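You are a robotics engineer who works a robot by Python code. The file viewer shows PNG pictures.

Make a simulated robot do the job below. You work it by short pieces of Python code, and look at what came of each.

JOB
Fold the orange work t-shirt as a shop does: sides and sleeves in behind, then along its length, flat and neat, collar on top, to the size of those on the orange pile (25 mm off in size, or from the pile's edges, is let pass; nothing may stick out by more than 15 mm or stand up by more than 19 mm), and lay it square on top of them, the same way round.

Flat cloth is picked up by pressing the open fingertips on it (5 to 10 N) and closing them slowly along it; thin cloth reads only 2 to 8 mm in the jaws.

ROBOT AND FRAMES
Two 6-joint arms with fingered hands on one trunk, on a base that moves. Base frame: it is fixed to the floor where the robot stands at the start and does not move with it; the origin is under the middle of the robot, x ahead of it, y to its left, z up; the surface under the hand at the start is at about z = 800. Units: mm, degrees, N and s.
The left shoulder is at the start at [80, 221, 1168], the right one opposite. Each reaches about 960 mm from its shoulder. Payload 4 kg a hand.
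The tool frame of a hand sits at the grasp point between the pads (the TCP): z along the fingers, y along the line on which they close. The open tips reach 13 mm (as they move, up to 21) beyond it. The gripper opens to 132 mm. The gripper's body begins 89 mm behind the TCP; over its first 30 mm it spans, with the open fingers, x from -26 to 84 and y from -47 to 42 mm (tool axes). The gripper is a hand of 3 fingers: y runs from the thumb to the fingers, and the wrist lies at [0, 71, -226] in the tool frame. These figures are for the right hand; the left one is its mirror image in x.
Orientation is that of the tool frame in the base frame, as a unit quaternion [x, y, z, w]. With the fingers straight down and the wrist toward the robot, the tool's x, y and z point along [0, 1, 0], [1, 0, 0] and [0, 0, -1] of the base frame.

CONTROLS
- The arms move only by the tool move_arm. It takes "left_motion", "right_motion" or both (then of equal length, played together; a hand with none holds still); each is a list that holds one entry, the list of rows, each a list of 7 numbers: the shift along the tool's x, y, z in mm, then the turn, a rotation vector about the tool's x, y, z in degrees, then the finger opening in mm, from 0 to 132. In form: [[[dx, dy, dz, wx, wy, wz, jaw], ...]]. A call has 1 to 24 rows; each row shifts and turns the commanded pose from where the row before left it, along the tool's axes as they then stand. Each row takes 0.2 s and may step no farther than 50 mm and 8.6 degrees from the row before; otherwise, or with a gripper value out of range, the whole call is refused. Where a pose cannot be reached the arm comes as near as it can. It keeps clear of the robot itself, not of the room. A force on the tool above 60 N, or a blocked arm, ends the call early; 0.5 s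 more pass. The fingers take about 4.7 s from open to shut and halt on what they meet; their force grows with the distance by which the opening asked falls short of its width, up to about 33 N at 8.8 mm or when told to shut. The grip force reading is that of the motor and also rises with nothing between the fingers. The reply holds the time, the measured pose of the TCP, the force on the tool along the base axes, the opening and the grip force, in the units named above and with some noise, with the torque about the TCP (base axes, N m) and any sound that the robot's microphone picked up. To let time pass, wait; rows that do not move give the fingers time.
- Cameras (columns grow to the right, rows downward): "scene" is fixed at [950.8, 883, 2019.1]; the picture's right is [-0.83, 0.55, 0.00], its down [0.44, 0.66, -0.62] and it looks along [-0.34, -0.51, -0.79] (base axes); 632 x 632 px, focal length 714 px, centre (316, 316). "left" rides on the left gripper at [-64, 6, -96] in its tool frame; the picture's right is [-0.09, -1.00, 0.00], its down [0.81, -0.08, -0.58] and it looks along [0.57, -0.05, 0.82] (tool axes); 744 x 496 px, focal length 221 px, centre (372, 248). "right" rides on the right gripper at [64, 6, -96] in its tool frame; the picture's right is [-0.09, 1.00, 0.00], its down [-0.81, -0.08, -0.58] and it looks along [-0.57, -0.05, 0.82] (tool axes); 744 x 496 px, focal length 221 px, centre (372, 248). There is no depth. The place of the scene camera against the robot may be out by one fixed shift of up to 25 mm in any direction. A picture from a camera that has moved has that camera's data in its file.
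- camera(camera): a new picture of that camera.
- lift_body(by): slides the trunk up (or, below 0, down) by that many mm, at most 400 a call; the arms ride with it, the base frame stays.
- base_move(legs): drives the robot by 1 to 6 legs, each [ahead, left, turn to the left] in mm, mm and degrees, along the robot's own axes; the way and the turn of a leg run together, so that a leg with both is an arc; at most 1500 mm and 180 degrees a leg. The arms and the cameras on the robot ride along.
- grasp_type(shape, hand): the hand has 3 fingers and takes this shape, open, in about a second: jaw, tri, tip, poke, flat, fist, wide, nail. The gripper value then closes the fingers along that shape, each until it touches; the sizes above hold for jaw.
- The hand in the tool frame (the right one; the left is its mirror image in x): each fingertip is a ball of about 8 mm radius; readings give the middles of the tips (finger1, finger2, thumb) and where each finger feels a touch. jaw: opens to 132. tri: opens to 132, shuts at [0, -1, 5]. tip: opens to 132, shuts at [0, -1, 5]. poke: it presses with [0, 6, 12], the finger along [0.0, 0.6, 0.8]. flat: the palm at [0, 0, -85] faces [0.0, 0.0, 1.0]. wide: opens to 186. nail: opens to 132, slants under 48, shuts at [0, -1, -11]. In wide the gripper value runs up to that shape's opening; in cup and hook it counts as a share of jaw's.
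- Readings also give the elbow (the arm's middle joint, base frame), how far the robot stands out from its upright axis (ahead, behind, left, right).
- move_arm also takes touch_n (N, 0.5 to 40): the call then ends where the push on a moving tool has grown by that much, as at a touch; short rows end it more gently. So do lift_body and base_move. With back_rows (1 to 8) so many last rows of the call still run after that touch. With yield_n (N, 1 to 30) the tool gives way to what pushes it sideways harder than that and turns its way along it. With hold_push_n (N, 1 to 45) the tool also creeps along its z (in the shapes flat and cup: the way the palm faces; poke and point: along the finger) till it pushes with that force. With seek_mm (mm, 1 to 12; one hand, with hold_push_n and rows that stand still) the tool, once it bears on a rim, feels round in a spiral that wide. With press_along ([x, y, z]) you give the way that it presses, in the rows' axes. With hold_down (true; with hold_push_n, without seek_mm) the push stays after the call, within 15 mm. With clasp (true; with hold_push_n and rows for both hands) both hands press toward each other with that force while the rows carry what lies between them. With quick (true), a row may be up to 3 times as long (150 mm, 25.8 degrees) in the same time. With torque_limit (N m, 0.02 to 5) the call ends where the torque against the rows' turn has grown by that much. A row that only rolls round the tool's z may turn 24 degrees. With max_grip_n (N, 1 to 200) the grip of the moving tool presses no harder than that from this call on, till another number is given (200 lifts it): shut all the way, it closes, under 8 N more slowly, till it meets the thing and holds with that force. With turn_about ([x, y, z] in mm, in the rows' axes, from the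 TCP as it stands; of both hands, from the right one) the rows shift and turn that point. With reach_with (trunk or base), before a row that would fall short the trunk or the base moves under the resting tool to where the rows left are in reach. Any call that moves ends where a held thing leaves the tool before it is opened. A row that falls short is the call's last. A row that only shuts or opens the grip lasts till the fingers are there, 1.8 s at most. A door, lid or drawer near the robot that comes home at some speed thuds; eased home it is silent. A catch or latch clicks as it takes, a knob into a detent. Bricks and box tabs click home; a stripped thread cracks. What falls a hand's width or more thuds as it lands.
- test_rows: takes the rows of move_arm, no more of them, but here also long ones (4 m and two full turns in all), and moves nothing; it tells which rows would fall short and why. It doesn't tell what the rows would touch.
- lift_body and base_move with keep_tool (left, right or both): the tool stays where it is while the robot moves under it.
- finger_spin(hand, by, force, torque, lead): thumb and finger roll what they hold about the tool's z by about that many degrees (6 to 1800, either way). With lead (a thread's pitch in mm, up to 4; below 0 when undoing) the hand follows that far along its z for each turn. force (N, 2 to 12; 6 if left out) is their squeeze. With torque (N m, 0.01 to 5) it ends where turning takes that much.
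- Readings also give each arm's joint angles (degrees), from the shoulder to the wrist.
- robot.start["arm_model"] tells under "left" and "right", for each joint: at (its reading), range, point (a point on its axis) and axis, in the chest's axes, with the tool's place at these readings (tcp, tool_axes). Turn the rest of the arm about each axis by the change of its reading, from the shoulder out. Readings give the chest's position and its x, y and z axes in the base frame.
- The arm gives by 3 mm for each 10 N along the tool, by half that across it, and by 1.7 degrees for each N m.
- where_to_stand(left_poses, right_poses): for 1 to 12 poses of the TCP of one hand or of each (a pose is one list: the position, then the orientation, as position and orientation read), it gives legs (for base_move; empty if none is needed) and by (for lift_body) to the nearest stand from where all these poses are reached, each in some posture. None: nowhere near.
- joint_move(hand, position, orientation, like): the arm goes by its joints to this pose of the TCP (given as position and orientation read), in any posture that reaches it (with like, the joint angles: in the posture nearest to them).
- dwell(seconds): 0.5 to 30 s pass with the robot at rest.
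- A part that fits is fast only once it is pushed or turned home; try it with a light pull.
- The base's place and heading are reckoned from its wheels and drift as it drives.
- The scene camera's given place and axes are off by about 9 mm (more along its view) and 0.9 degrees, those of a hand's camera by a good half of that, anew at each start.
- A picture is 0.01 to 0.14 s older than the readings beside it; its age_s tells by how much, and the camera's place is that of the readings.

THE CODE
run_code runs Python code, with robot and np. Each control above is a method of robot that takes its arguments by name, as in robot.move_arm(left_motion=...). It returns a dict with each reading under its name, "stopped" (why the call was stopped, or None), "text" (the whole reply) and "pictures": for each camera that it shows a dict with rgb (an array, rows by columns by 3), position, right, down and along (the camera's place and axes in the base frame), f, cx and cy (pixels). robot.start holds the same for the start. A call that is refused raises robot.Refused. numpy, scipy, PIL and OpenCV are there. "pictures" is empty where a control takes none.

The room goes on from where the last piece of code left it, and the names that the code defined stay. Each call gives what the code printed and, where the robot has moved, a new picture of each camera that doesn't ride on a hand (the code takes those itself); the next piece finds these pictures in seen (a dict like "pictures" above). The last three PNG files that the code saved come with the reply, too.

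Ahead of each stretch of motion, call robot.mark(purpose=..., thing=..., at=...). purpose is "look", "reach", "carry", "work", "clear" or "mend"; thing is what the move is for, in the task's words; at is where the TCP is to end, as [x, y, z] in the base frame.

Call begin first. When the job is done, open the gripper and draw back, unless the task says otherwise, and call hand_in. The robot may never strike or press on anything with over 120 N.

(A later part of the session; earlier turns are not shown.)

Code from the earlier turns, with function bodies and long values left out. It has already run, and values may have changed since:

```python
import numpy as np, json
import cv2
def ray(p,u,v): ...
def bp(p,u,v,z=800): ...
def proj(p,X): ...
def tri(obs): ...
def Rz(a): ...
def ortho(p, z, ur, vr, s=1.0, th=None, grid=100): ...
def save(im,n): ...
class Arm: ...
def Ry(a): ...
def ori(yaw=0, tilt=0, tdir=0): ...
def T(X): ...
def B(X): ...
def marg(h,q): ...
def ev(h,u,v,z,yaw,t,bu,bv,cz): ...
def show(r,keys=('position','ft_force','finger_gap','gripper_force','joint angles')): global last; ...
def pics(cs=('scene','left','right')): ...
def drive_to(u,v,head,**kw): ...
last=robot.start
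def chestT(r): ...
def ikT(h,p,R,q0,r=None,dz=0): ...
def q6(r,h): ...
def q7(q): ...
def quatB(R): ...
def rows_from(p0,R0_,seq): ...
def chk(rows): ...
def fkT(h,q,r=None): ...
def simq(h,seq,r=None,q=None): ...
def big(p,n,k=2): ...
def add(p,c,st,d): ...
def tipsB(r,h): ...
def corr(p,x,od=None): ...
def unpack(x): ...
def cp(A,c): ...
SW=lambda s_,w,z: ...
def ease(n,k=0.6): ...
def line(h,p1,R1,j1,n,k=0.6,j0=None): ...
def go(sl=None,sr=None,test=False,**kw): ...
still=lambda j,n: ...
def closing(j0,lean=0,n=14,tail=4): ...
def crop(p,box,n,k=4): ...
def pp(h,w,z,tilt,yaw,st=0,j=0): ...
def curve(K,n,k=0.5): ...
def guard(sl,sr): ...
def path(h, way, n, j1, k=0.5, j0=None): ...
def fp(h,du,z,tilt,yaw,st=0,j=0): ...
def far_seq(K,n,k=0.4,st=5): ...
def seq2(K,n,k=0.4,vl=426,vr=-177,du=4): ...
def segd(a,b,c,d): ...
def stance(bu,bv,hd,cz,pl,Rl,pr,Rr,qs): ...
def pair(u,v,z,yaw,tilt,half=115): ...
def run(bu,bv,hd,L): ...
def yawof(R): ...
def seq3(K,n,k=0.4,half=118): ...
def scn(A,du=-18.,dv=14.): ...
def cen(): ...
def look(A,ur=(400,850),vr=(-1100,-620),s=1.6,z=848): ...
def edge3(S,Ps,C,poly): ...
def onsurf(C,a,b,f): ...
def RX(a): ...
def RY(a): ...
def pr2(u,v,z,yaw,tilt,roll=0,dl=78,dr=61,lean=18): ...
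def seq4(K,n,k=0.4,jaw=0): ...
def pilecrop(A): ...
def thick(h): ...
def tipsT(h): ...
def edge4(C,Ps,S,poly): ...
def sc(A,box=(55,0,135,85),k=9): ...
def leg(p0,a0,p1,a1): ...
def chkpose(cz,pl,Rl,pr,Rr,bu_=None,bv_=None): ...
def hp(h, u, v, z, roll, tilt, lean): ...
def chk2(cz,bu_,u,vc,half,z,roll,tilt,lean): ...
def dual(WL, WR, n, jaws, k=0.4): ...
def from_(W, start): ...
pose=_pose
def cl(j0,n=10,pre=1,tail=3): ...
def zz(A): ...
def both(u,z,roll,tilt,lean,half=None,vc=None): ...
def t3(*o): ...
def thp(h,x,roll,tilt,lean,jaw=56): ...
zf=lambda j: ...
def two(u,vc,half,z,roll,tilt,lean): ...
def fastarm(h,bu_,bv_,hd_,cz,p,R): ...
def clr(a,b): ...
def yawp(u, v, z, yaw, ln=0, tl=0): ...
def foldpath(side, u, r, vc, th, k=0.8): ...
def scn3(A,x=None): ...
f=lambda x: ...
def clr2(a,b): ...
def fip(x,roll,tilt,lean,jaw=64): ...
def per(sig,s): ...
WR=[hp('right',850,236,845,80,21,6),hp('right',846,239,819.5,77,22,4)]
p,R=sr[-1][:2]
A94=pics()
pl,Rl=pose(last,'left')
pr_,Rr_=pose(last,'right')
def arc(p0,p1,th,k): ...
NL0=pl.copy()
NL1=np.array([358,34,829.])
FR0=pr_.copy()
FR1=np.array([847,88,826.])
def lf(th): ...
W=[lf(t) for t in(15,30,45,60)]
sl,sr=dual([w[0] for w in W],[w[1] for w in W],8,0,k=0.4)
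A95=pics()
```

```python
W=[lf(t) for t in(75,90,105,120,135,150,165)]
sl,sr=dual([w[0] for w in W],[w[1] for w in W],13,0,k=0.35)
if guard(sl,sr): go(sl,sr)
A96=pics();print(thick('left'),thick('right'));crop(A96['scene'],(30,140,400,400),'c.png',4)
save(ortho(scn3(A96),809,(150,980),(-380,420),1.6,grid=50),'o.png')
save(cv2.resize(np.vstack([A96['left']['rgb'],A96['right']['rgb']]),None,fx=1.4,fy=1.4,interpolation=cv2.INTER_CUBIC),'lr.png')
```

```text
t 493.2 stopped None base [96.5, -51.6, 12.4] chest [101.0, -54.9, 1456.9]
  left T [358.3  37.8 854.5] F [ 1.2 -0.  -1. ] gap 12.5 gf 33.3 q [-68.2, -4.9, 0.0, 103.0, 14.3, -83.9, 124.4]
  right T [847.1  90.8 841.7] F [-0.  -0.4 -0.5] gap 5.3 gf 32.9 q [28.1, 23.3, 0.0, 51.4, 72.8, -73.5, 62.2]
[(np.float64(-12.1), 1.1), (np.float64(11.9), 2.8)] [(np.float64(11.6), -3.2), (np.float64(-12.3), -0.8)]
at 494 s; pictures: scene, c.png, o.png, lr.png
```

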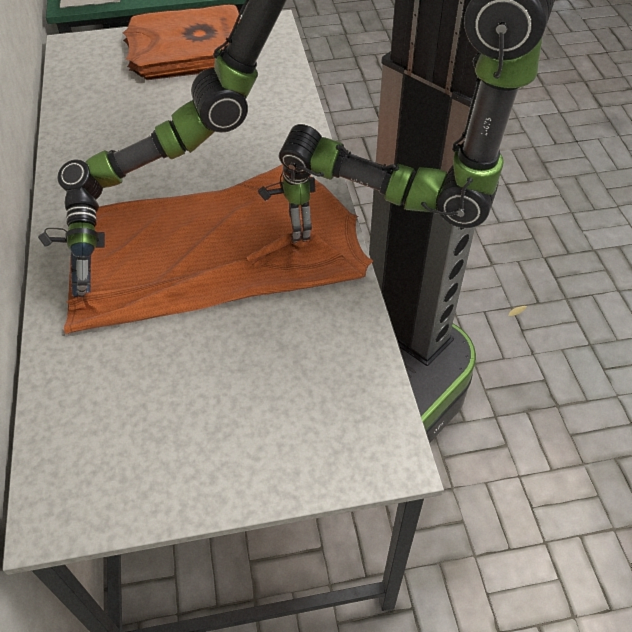

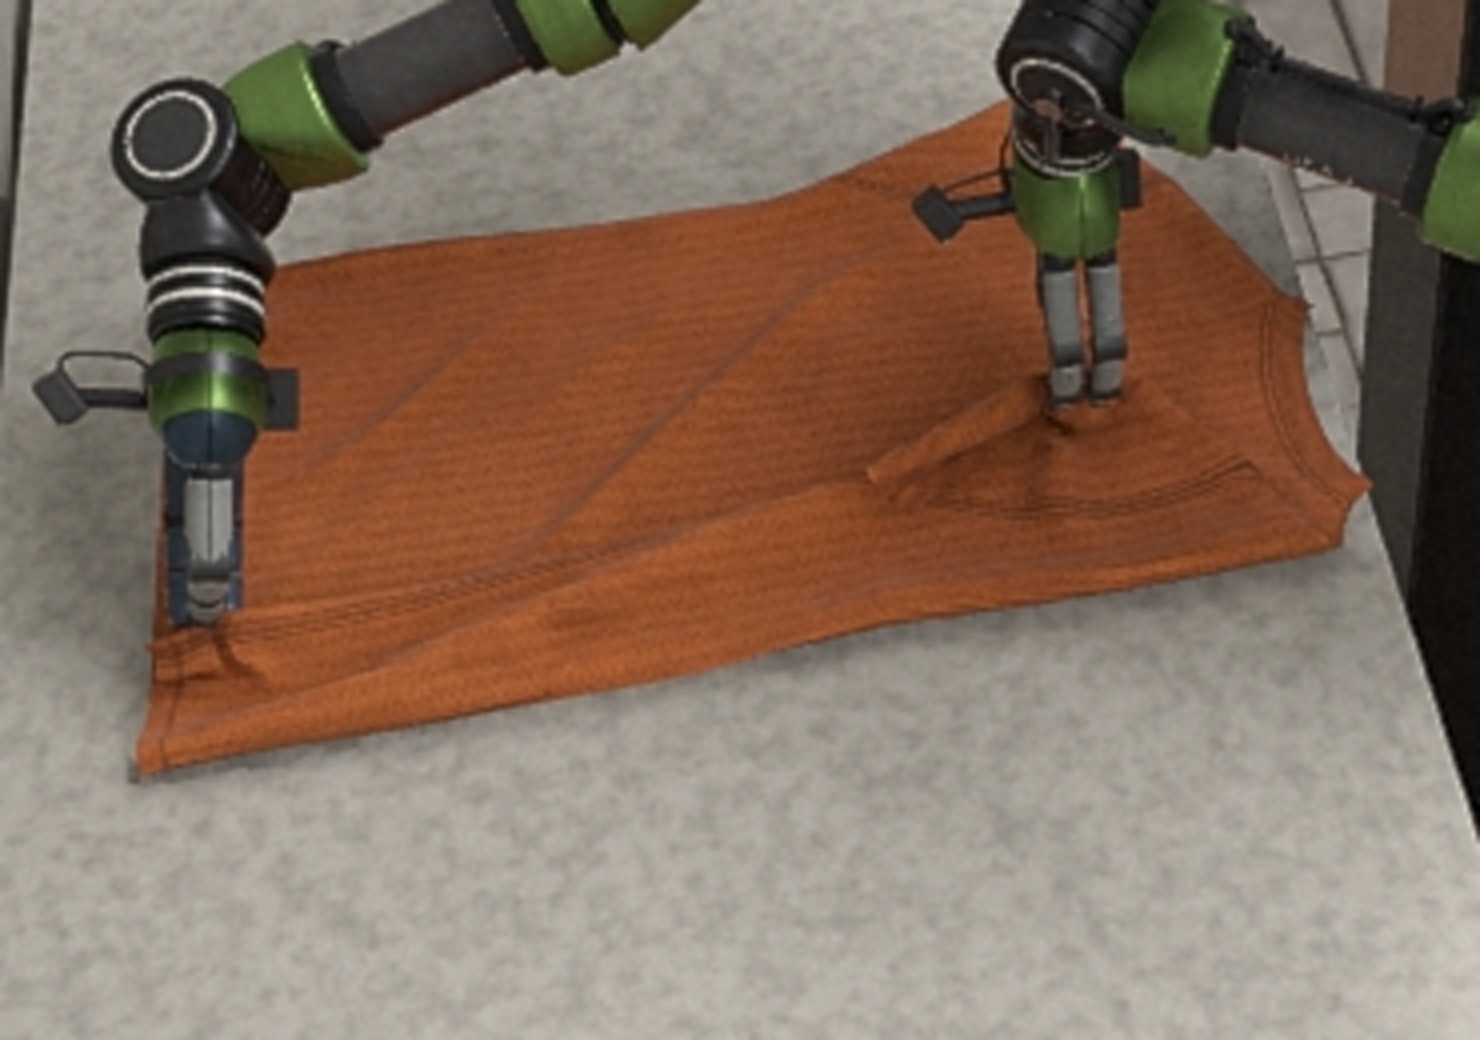

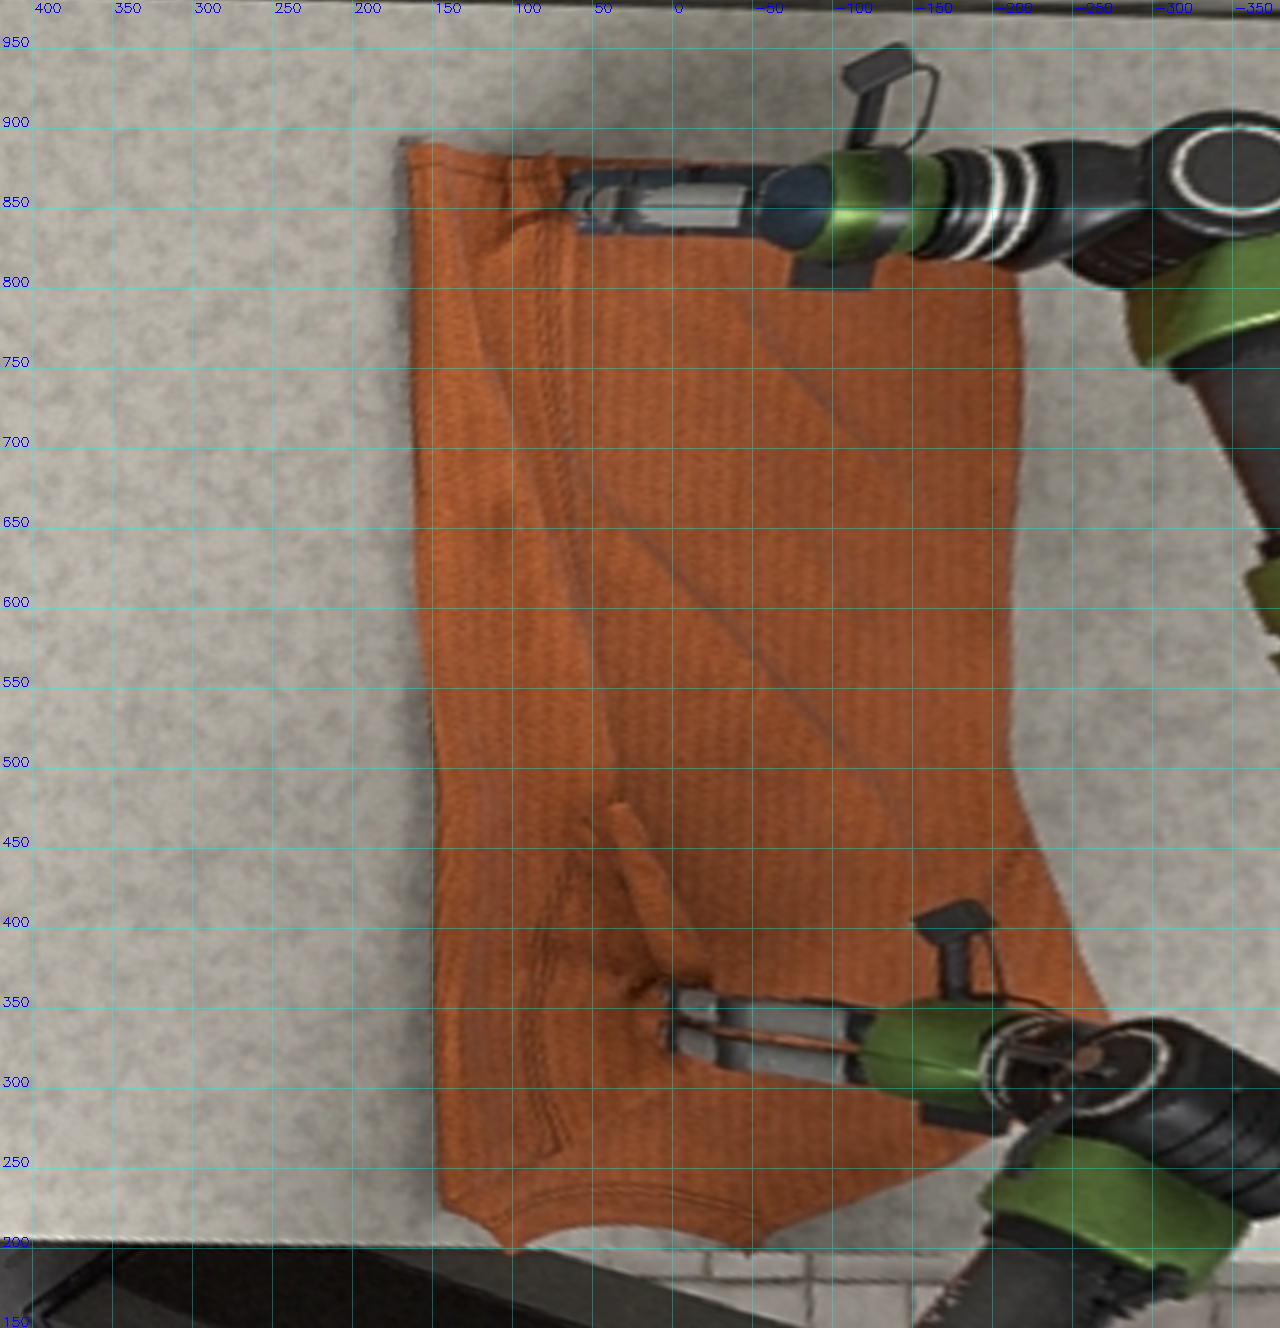

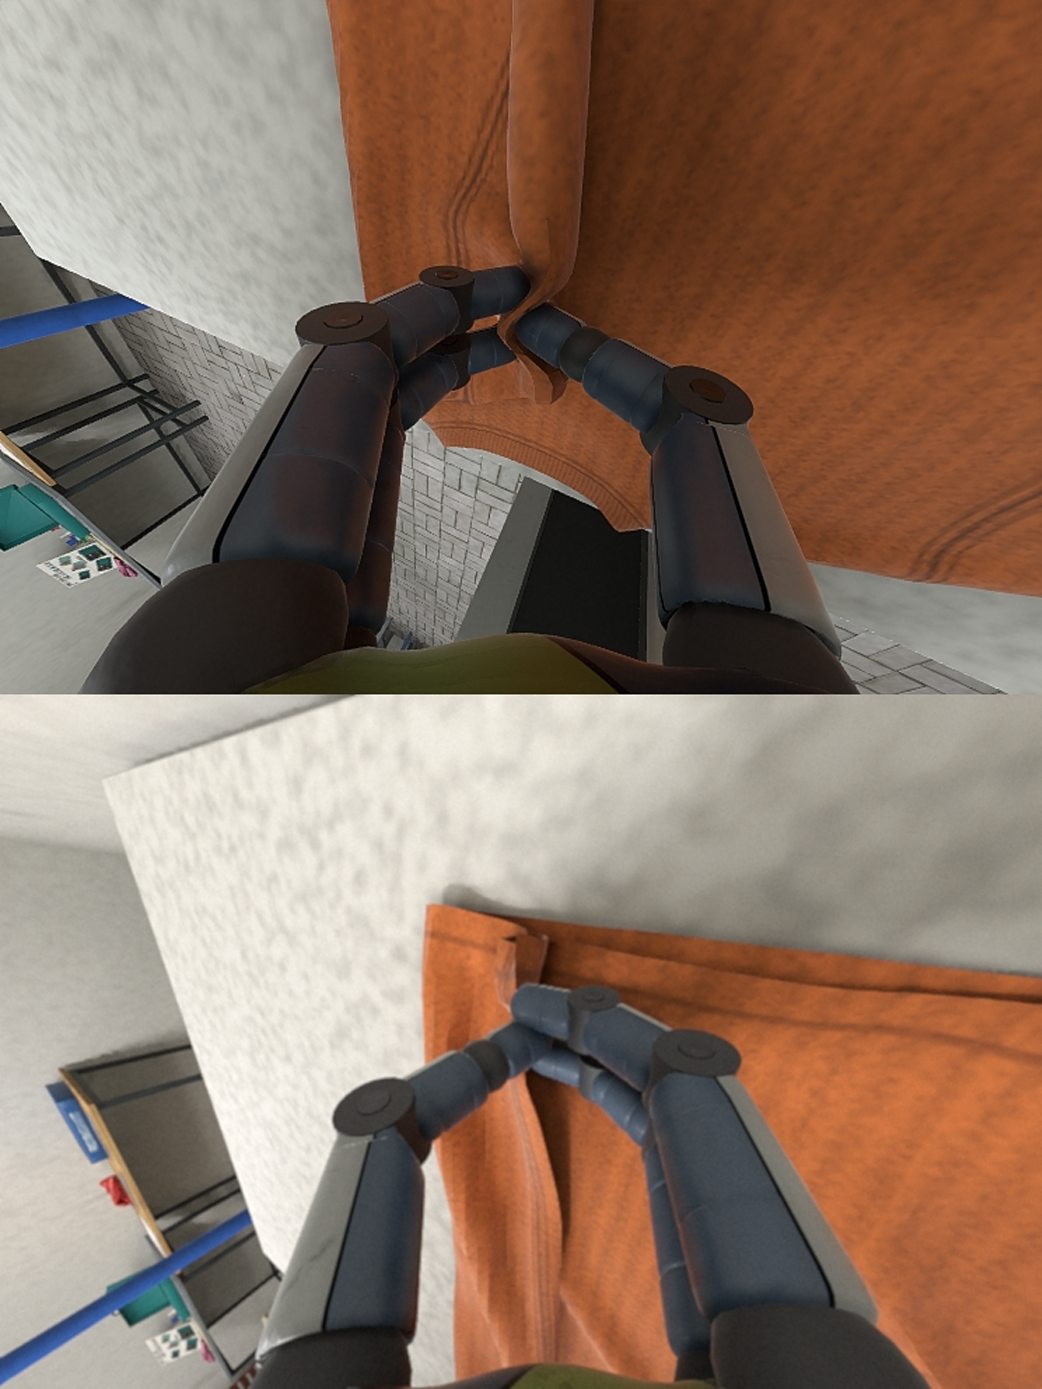

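```python
Rl=lf(170)[0][1];Rr_=lf(175)[1][1]
WL=[(np.array([358,68,872.]),lf(160)[0][1]),(np.array([358,72,852.]),Rl),(np.array([358,63,830.]),lf(180)[0][1])]
WR=[(np.array([847,91,840.]),lf(168)[1][1]),(np.array([847,90,834.]),Rr_),(np.array([847,89,826.]),lf(180)[1][1])]
robot.mark(purpose='work',thing='left side and sleeve of the orange work t-shirt (fold in over the back)',at=B(WL[-1][0]).tolist())
sl,sr=dual(WL,WR,9,0,k=0.35)
if guard(sl,sr): go(sl,sr)
A97=pics();print(thick('left'),thick('right'));crop(A97['scene'],(30,140,400,400),'c.png',4)
save(ortho(scn3(A97),809,(150,980),(-380,420),1.6,grid=50),'o.png')
save(cv2.resize(np.vstack([A97['left']['rgb'],A97['right']['rgb']]),None,fx=1.4,fy=1.4,interpolation=cv2.INTER_CUBIC),'lr.png')
```

```text
t 496.0 stopped None base [96.5, -51.6, 12.4] chest [101.2, -55.1, 1456.9]
  left T [358.3  63.4 829.7] F [ 1.   0.1 -0.2] gap 12.5 gf 32.8 q [-64.5, -4.6, 0.0, 98.6, 15.7, -85.1, 118.7]
  right T [847.2  88.5 825.8] F [-0.1 -0.4  0.2] gap 5.3 gf 32.7 q [29.3, 26.6, 0.0, 41.8, 76.7, -74.4, 55.8]
[(np.float64(-12.1), 1.1), (np.float64(11.9), 2.8)] [(np.float64(11.6), -3.2), (np.float64(-12.3), -0.8)]
at 496 s; pictures: scene, c.png, o.png, lr.png
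```

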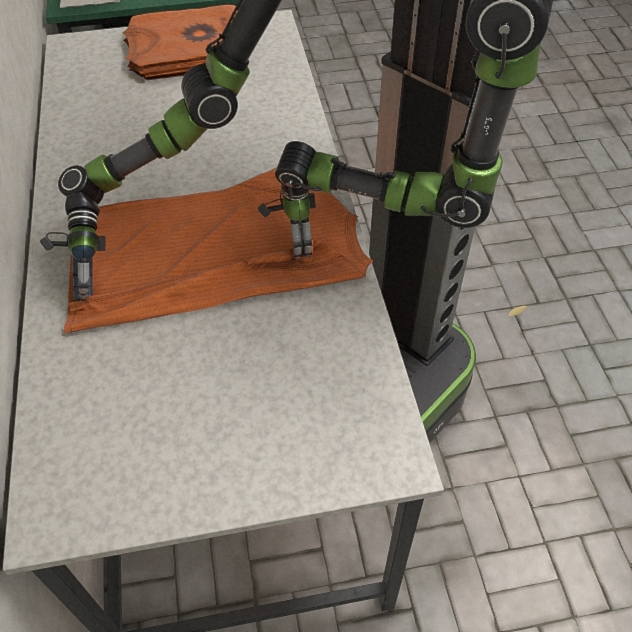

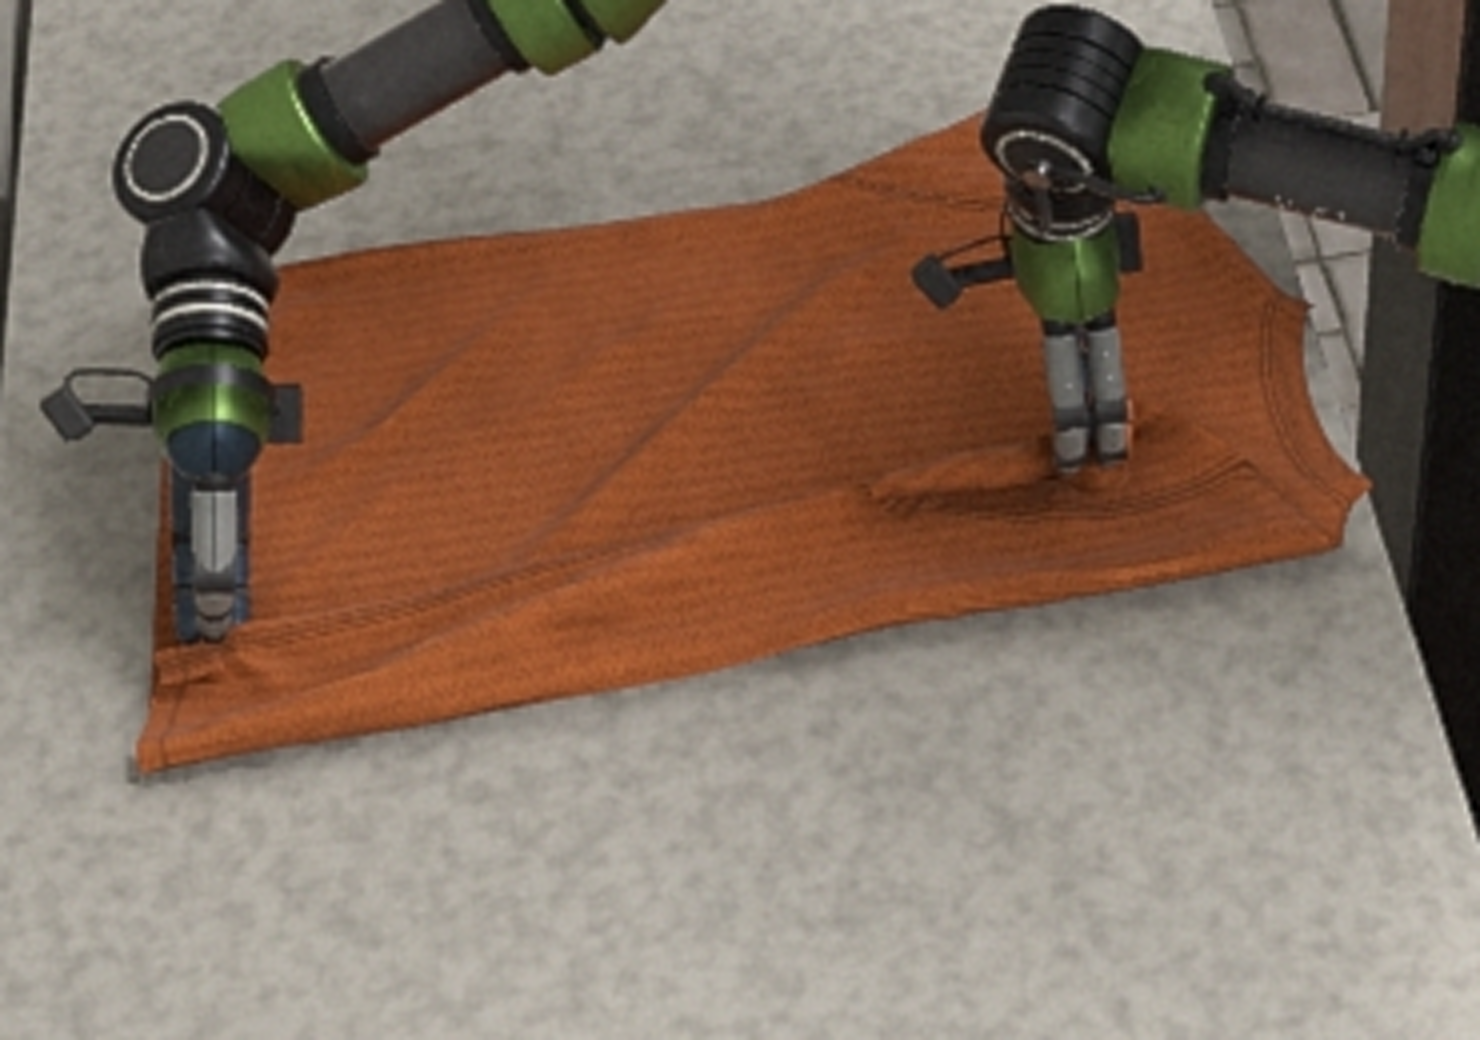

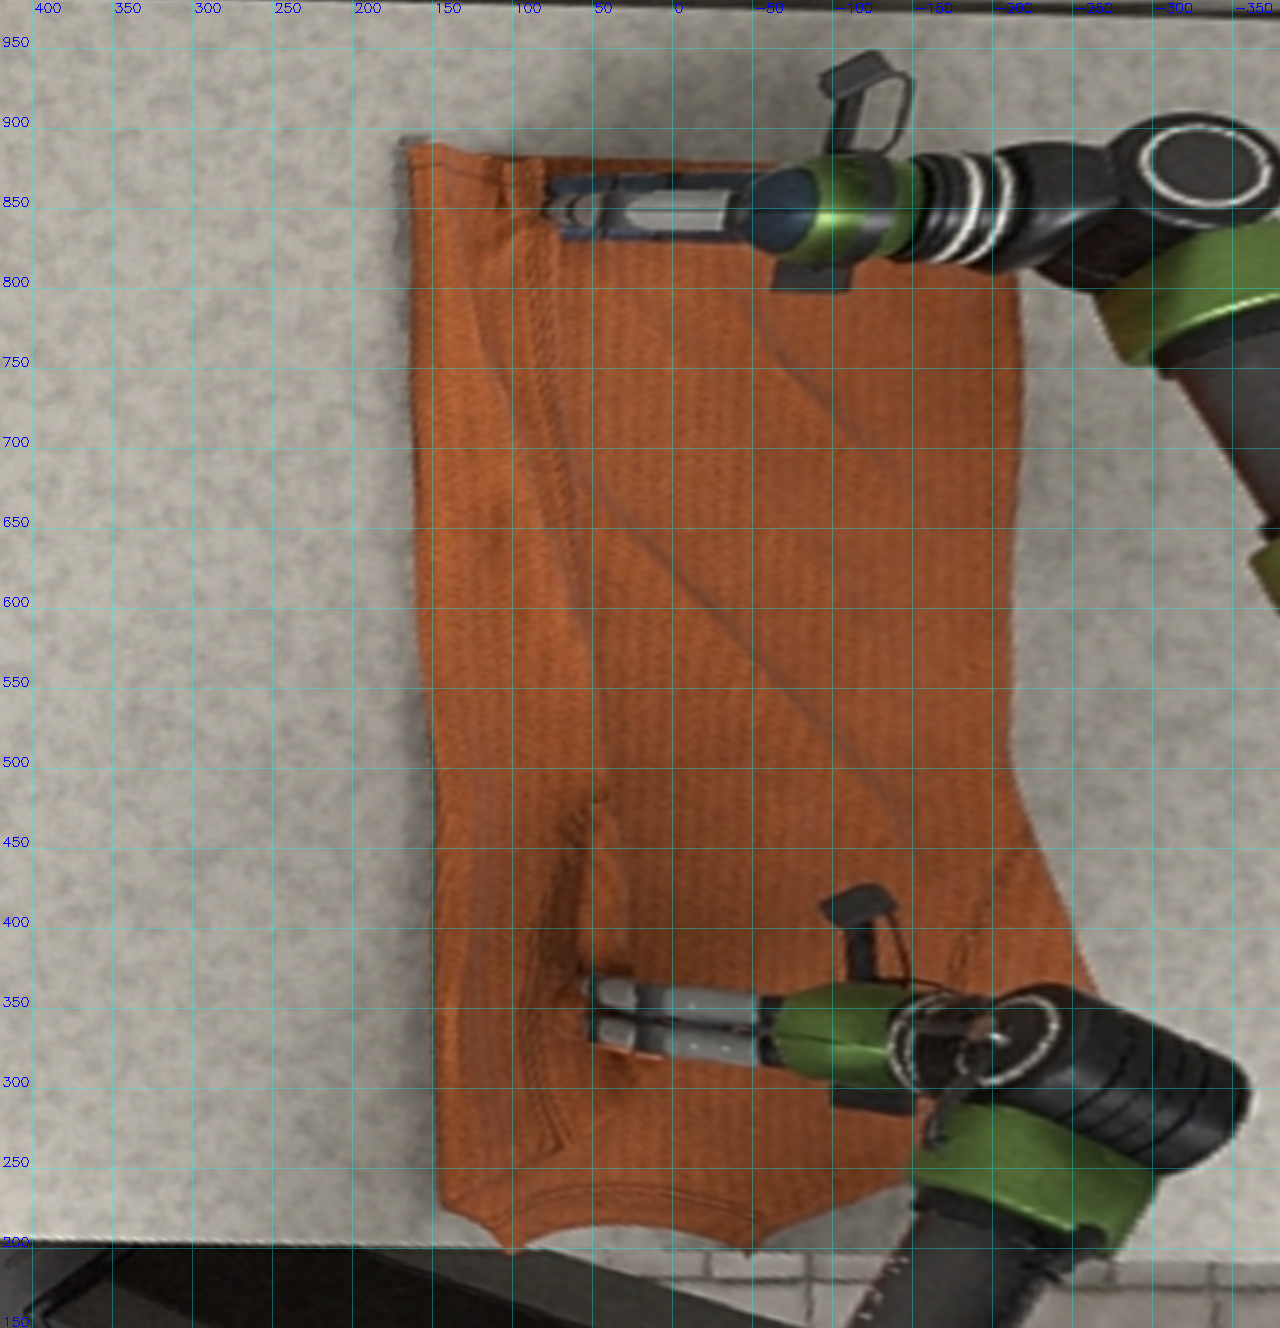

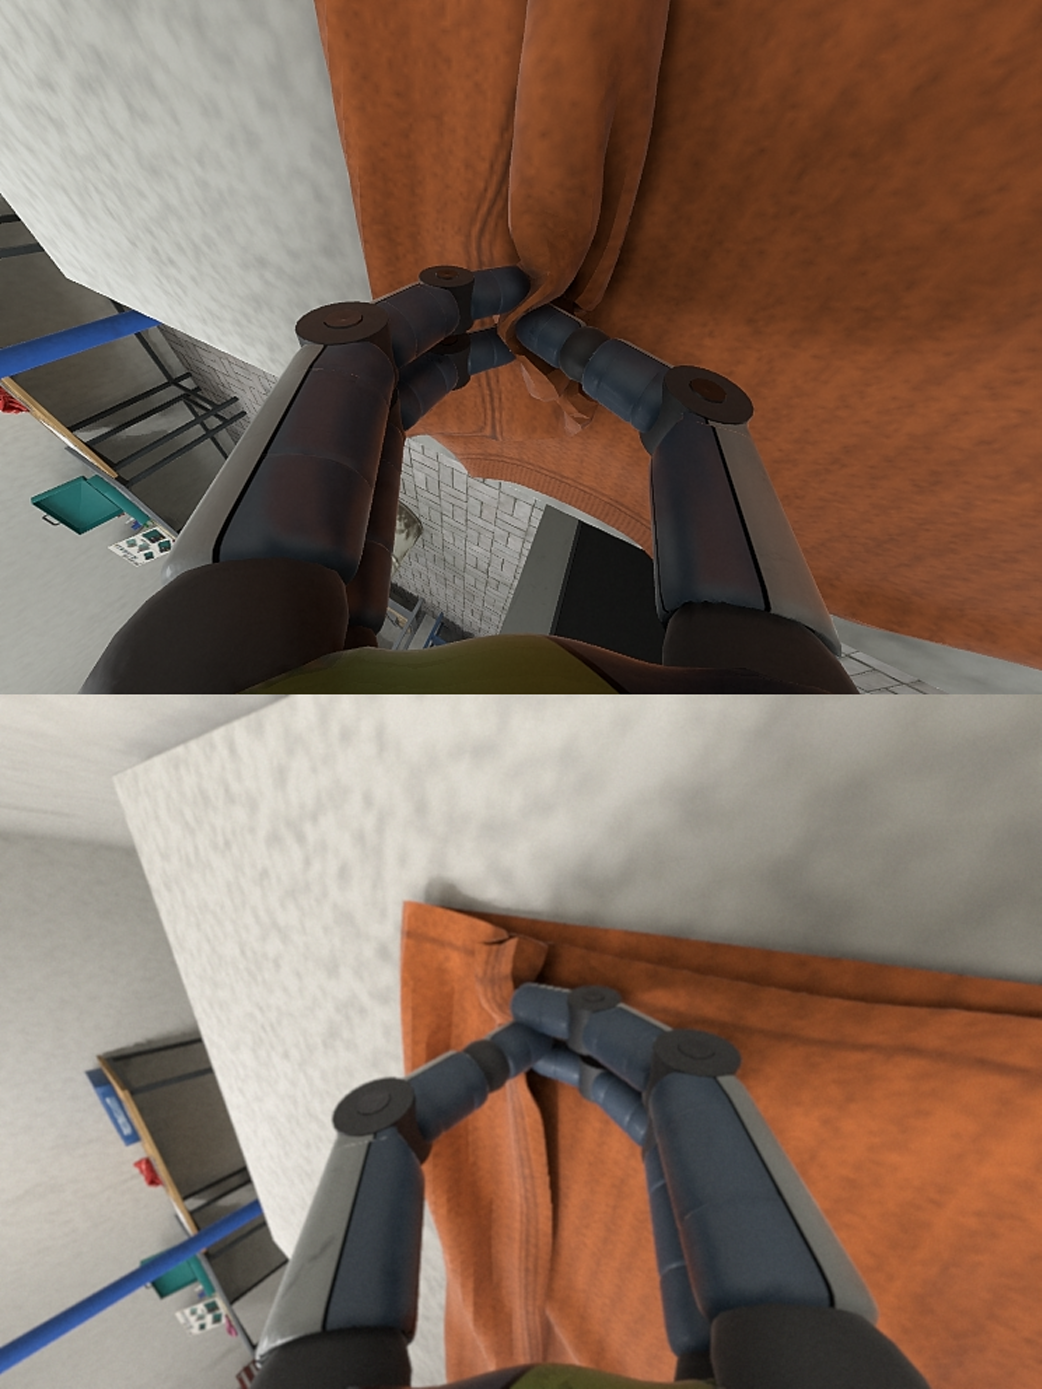

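```python
def RL(f): return yawp(0,0,0,90+8*np.sin(np.pi*f),ln=22*f,tl=10*np.sin(np.pi*f)+3*(1-f))[1]
def RR(f): return hp('right',0,0,0,77+11*f,22-8*f,4+28*f)[1]
A=lambda *x:np.array(x,float)
WL=[(A(358,110,888),RL(.75)),(A(358,190,900),RL(.45)),(A(358,254,852),RL(.2))]
WR=[(A(847,118,862),RR(.8)),(A(847,165,874),RR(.55)),(A(847,205,858),RR(.35))]
robot.mark(purpose='mend',thing='left side and sleeve of the orange work t-shirt (reset the crease)',at=B([358,72,832]).tolist())
sl,sr=dual(WL,WR,11,0,k=0.35)
if guard(sl,sr):
    go(sl,sr);A98=pics();crop(A98['scene'],(30,140,400,400),'c.png',4)
    WL=[(A(358,205,872),RL(.35)),(A(358,140,880),RL(.6)),(A(358,98,860),RL(.8)),(A(358,80,840),RL(.95))]
    WR=[(A(847,178,866),RR(.45)),(A(847,135,864),RR(.65)),(A(847,105,848),RR(.85)),(A(847,93,833),RR(.95))]
    sl,sr=dual(WL,WR,13,0,k=0.35)
    if guard(sl,sr): go(sl,sr)
A99=pics();print(thick('left'),thick('right'))
save(ortho(scn3(A99),809,(150,980),(-380,420),1.6,grid=50),'o.png')
save(cv2.resize(np.vstack([A99['left']['rgb'],A99['right']['rgb']]),None,fx=1.4,fy=1.4,interpolation=cv2.INTER_CUBIC),'lr.png')
```

```text
t 498.9 stopped None base [96.5, -51.6, 12.4] chest [101.0, -53.8, 1456.9]
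  left T [357.2 254.4 851.9] F [-0.4  0.3 -1.2] gap 12.5 gf 32.8 q [-16.6, -15.1, 0.0, 110.6, 37.3, -95.8, 76.6]
  right T [846.2 205.4 858.6] F [ 0.6 -0.5  0.2] gap 5.1 gf 32.9 q [10.1, 26.0, 0.0, 56.5, 52.1, -58.8, 77.7]
t 502.2 stopped None base [96.5, -51.6, 12.4] chest [101.1, -54.8, 1456.9]
  left T [358.7  79.4 840.8] F [ 0.7  0.1 -0.7] gap 12.5 gf 33.1 q [-62.0, -7.2, 0.0, 103.0, 16.0, -84.7, 117.7]
  right T [847.9  92.9 833.5] F [0.4 0.2 0.5] gap 5.1 gf 32.7 q [28.3, 25.1, 0.0, 46.5, 74.6, -73.7, 58.9]
[(np.float64(-12.1), 1.1), (np.float64(11.9), 2.8)] [(np.float64(12.2), -2.7), (np.float64(-11.6), -1.4)]
at 503 s; pictures: scene, c.png, o.png, lr.png
```

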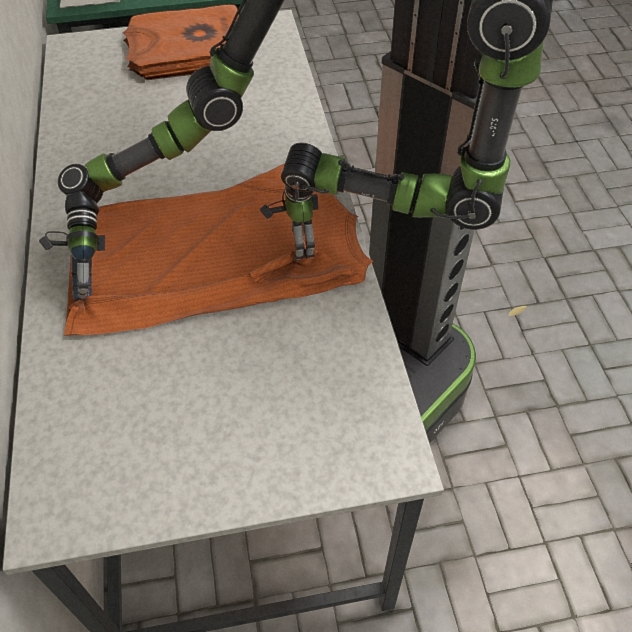

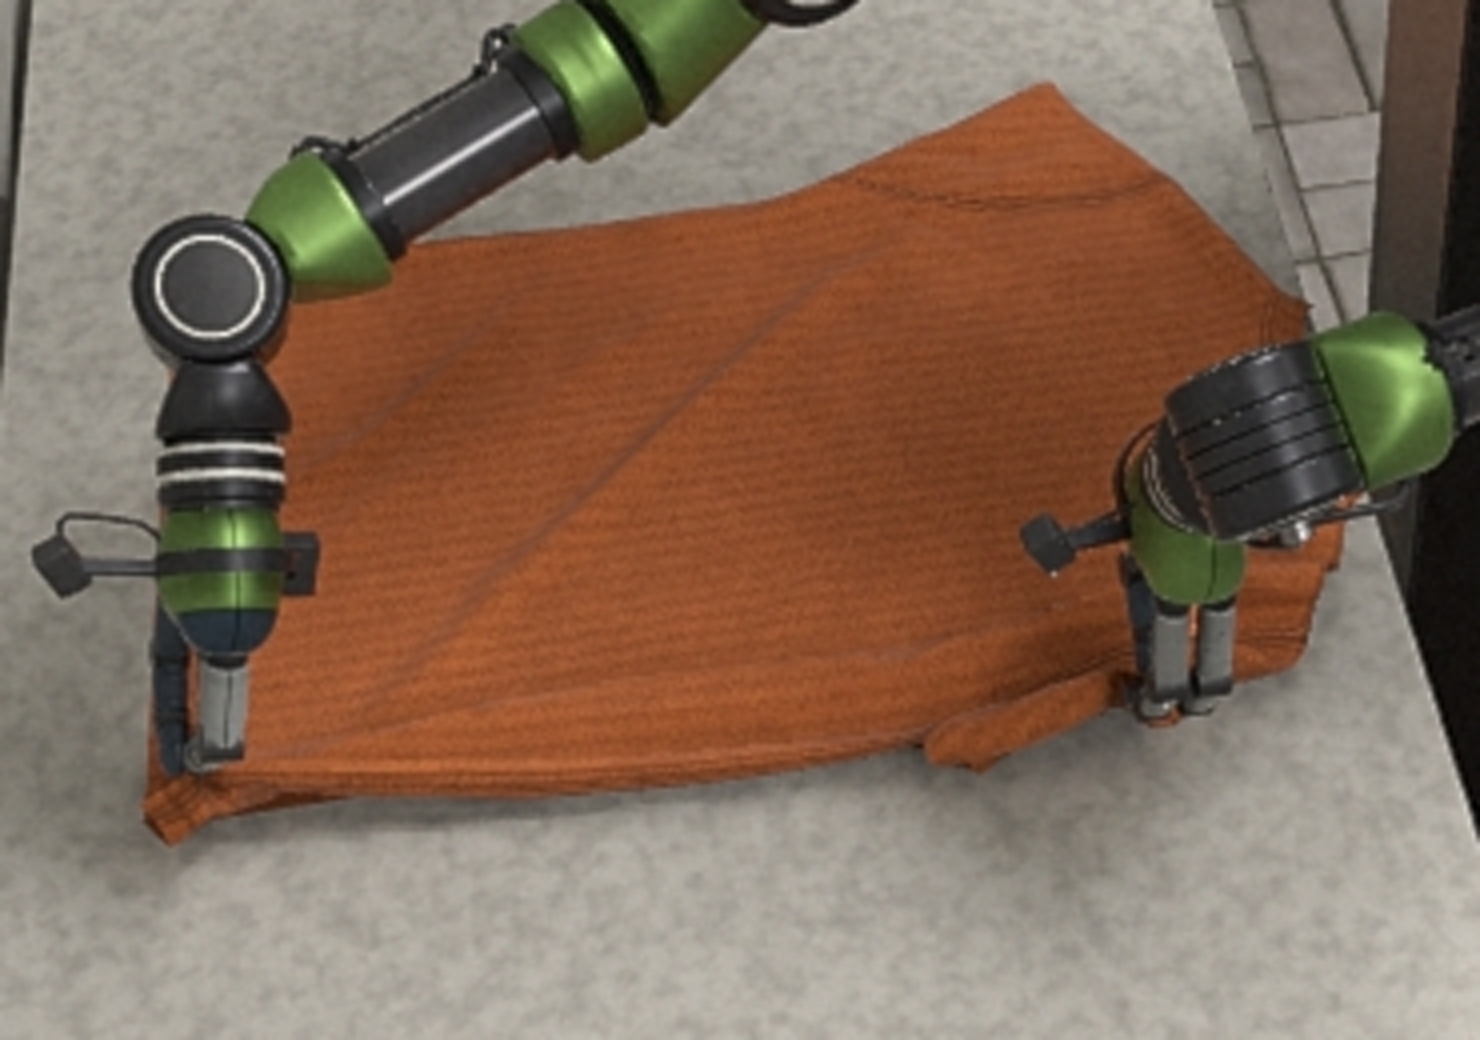

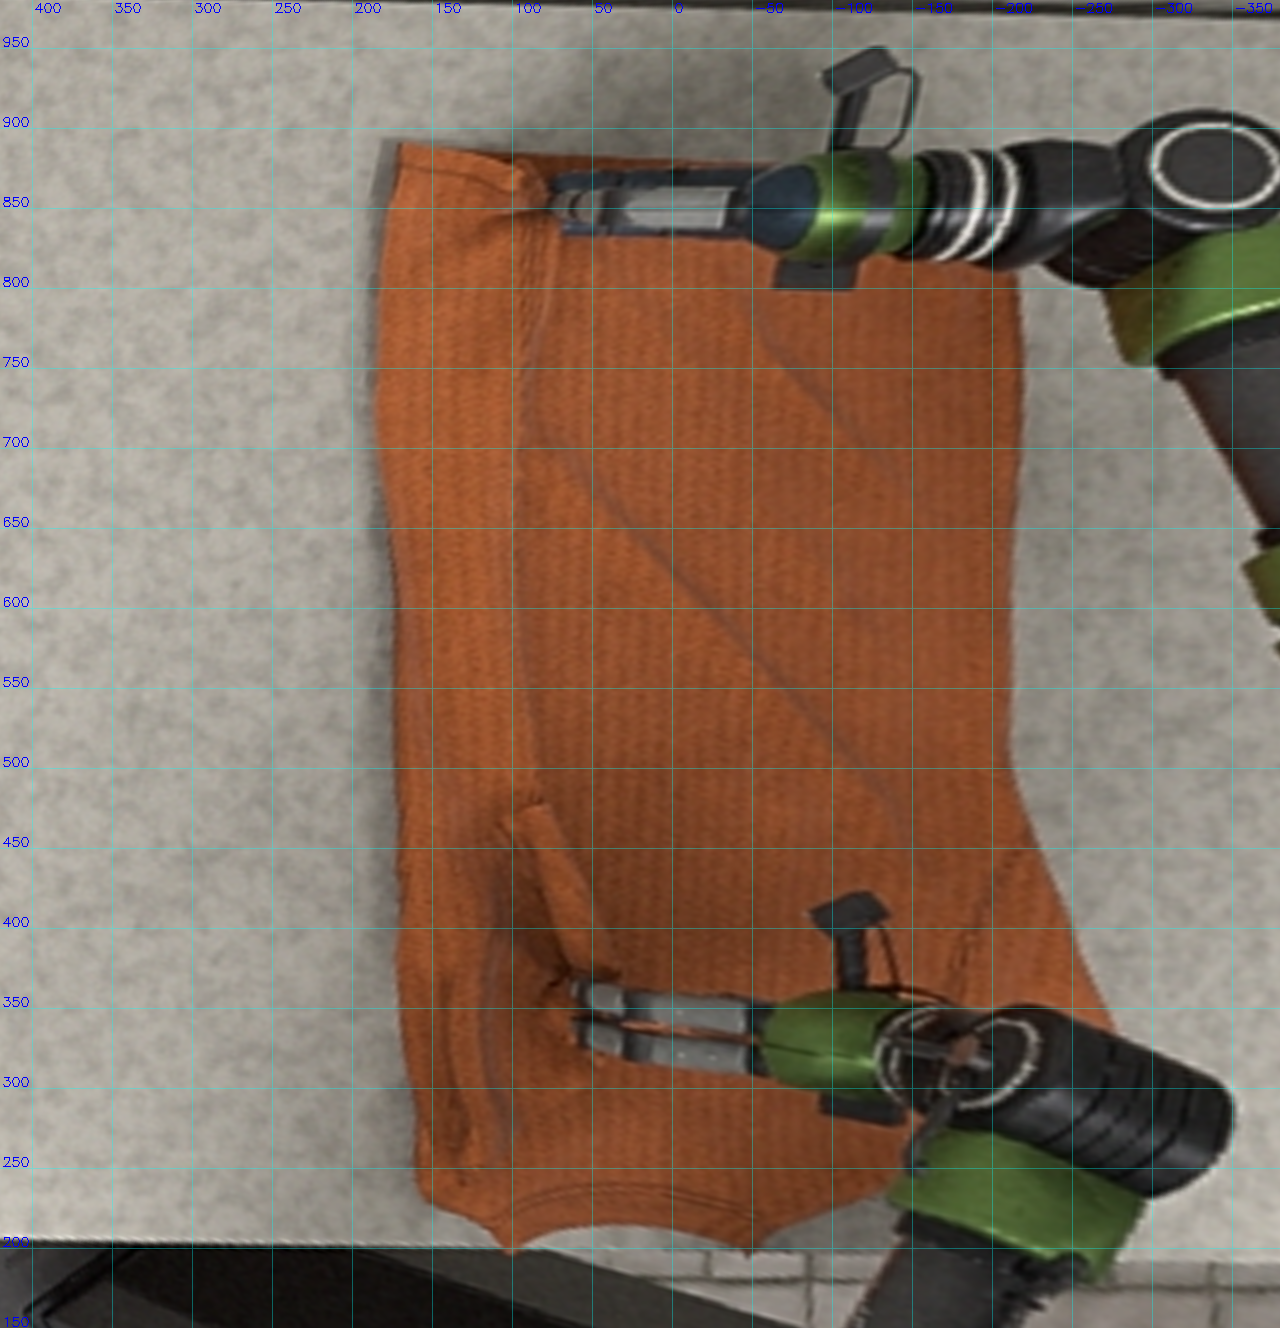

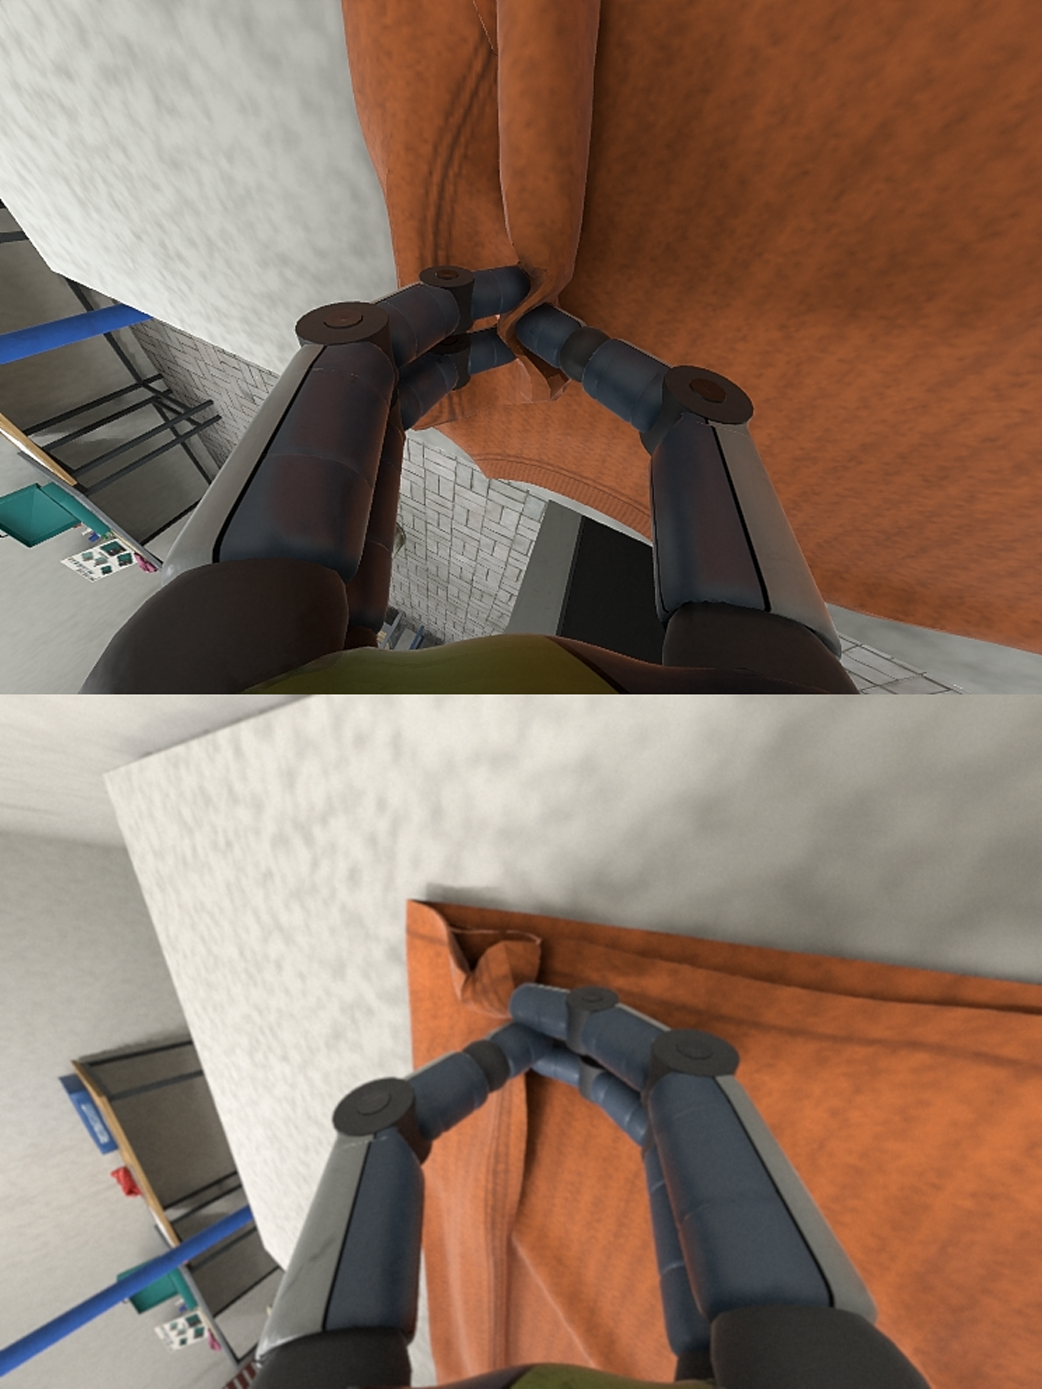

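```python
WL=[(A(357,66,836),RL(1))];WR=[(A(851,68,832),RR(1))]
robot.mark(purpose='work',thing='left side and sleeve of the orange work t-shirt (fold in over the back)',at=B(WL[0][0]).tolist())
sl,sr=dual(WL,WR,4,0,k=0.4)
if guard(sl,sr): go(sl,sr)
A100=pics();print(thick('left'),thick('right'))
save(ortho(scn3(A100),809,(150,980),(-380,420),1.6,grid=50),'o.png')
def ledge(A_,us,v0=260,v1=60,z=808):
    im=ortho(scn3(A_),z,(150,980),(-380,420),2,grid=0).astype(int);m=(im[...,0]-im[...,2])>55;o=[]
    for u in us:
        row=m[int((980-u)*2)];vs=420-np.arange(len(row))/2
        k=np.where(row&(vs<=max(v0,v1))&(vs>=min(v0,v1)))[0];o.append((u,vs[k[0] if v0>v1 else k[-1]] if len(k) else None))
    return ' '.join(f'{u}:{v}' for u,v in o)
print(ledge(A100,range(240,890,40)))
```

```text
t 504.8 stopped None base [96.5, -51.6, 12.4] chest [101.1, -55.2, 1456.9]
  left T [357.2  66.  835.6] F [ 1.3  0.3 -1.2] gap 12.5 gf 33.4 q [-64.2, -4.8, 0.0, 99.7, 15.7, -86.4, 118.9]
  right T [850.2  68.2 831.5] F [-0.7  0.6 -0.6] gap 5.1 gf 33.5 q [31.7, 26.1, 0.0, 43.6, 76.0, -76.6, 56.9]
[(np.float64(-12.1), 1.1), (np.float64(11.9), 2.8)] [(np.float64(12.2), -2.7), (np.float64(-11.6), -1.4)]
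240:159.0 280:158.0 320:166.0 360:168.0 400:164.0 440:164.5 480:165.0 520:166.5 560:167.5 600:169.5 640:172.0 680:171.0 720:171.0 760:171.5 800:169.5 840:164.5 880:157.5
at 505 s; pictures: scene, o.png
```

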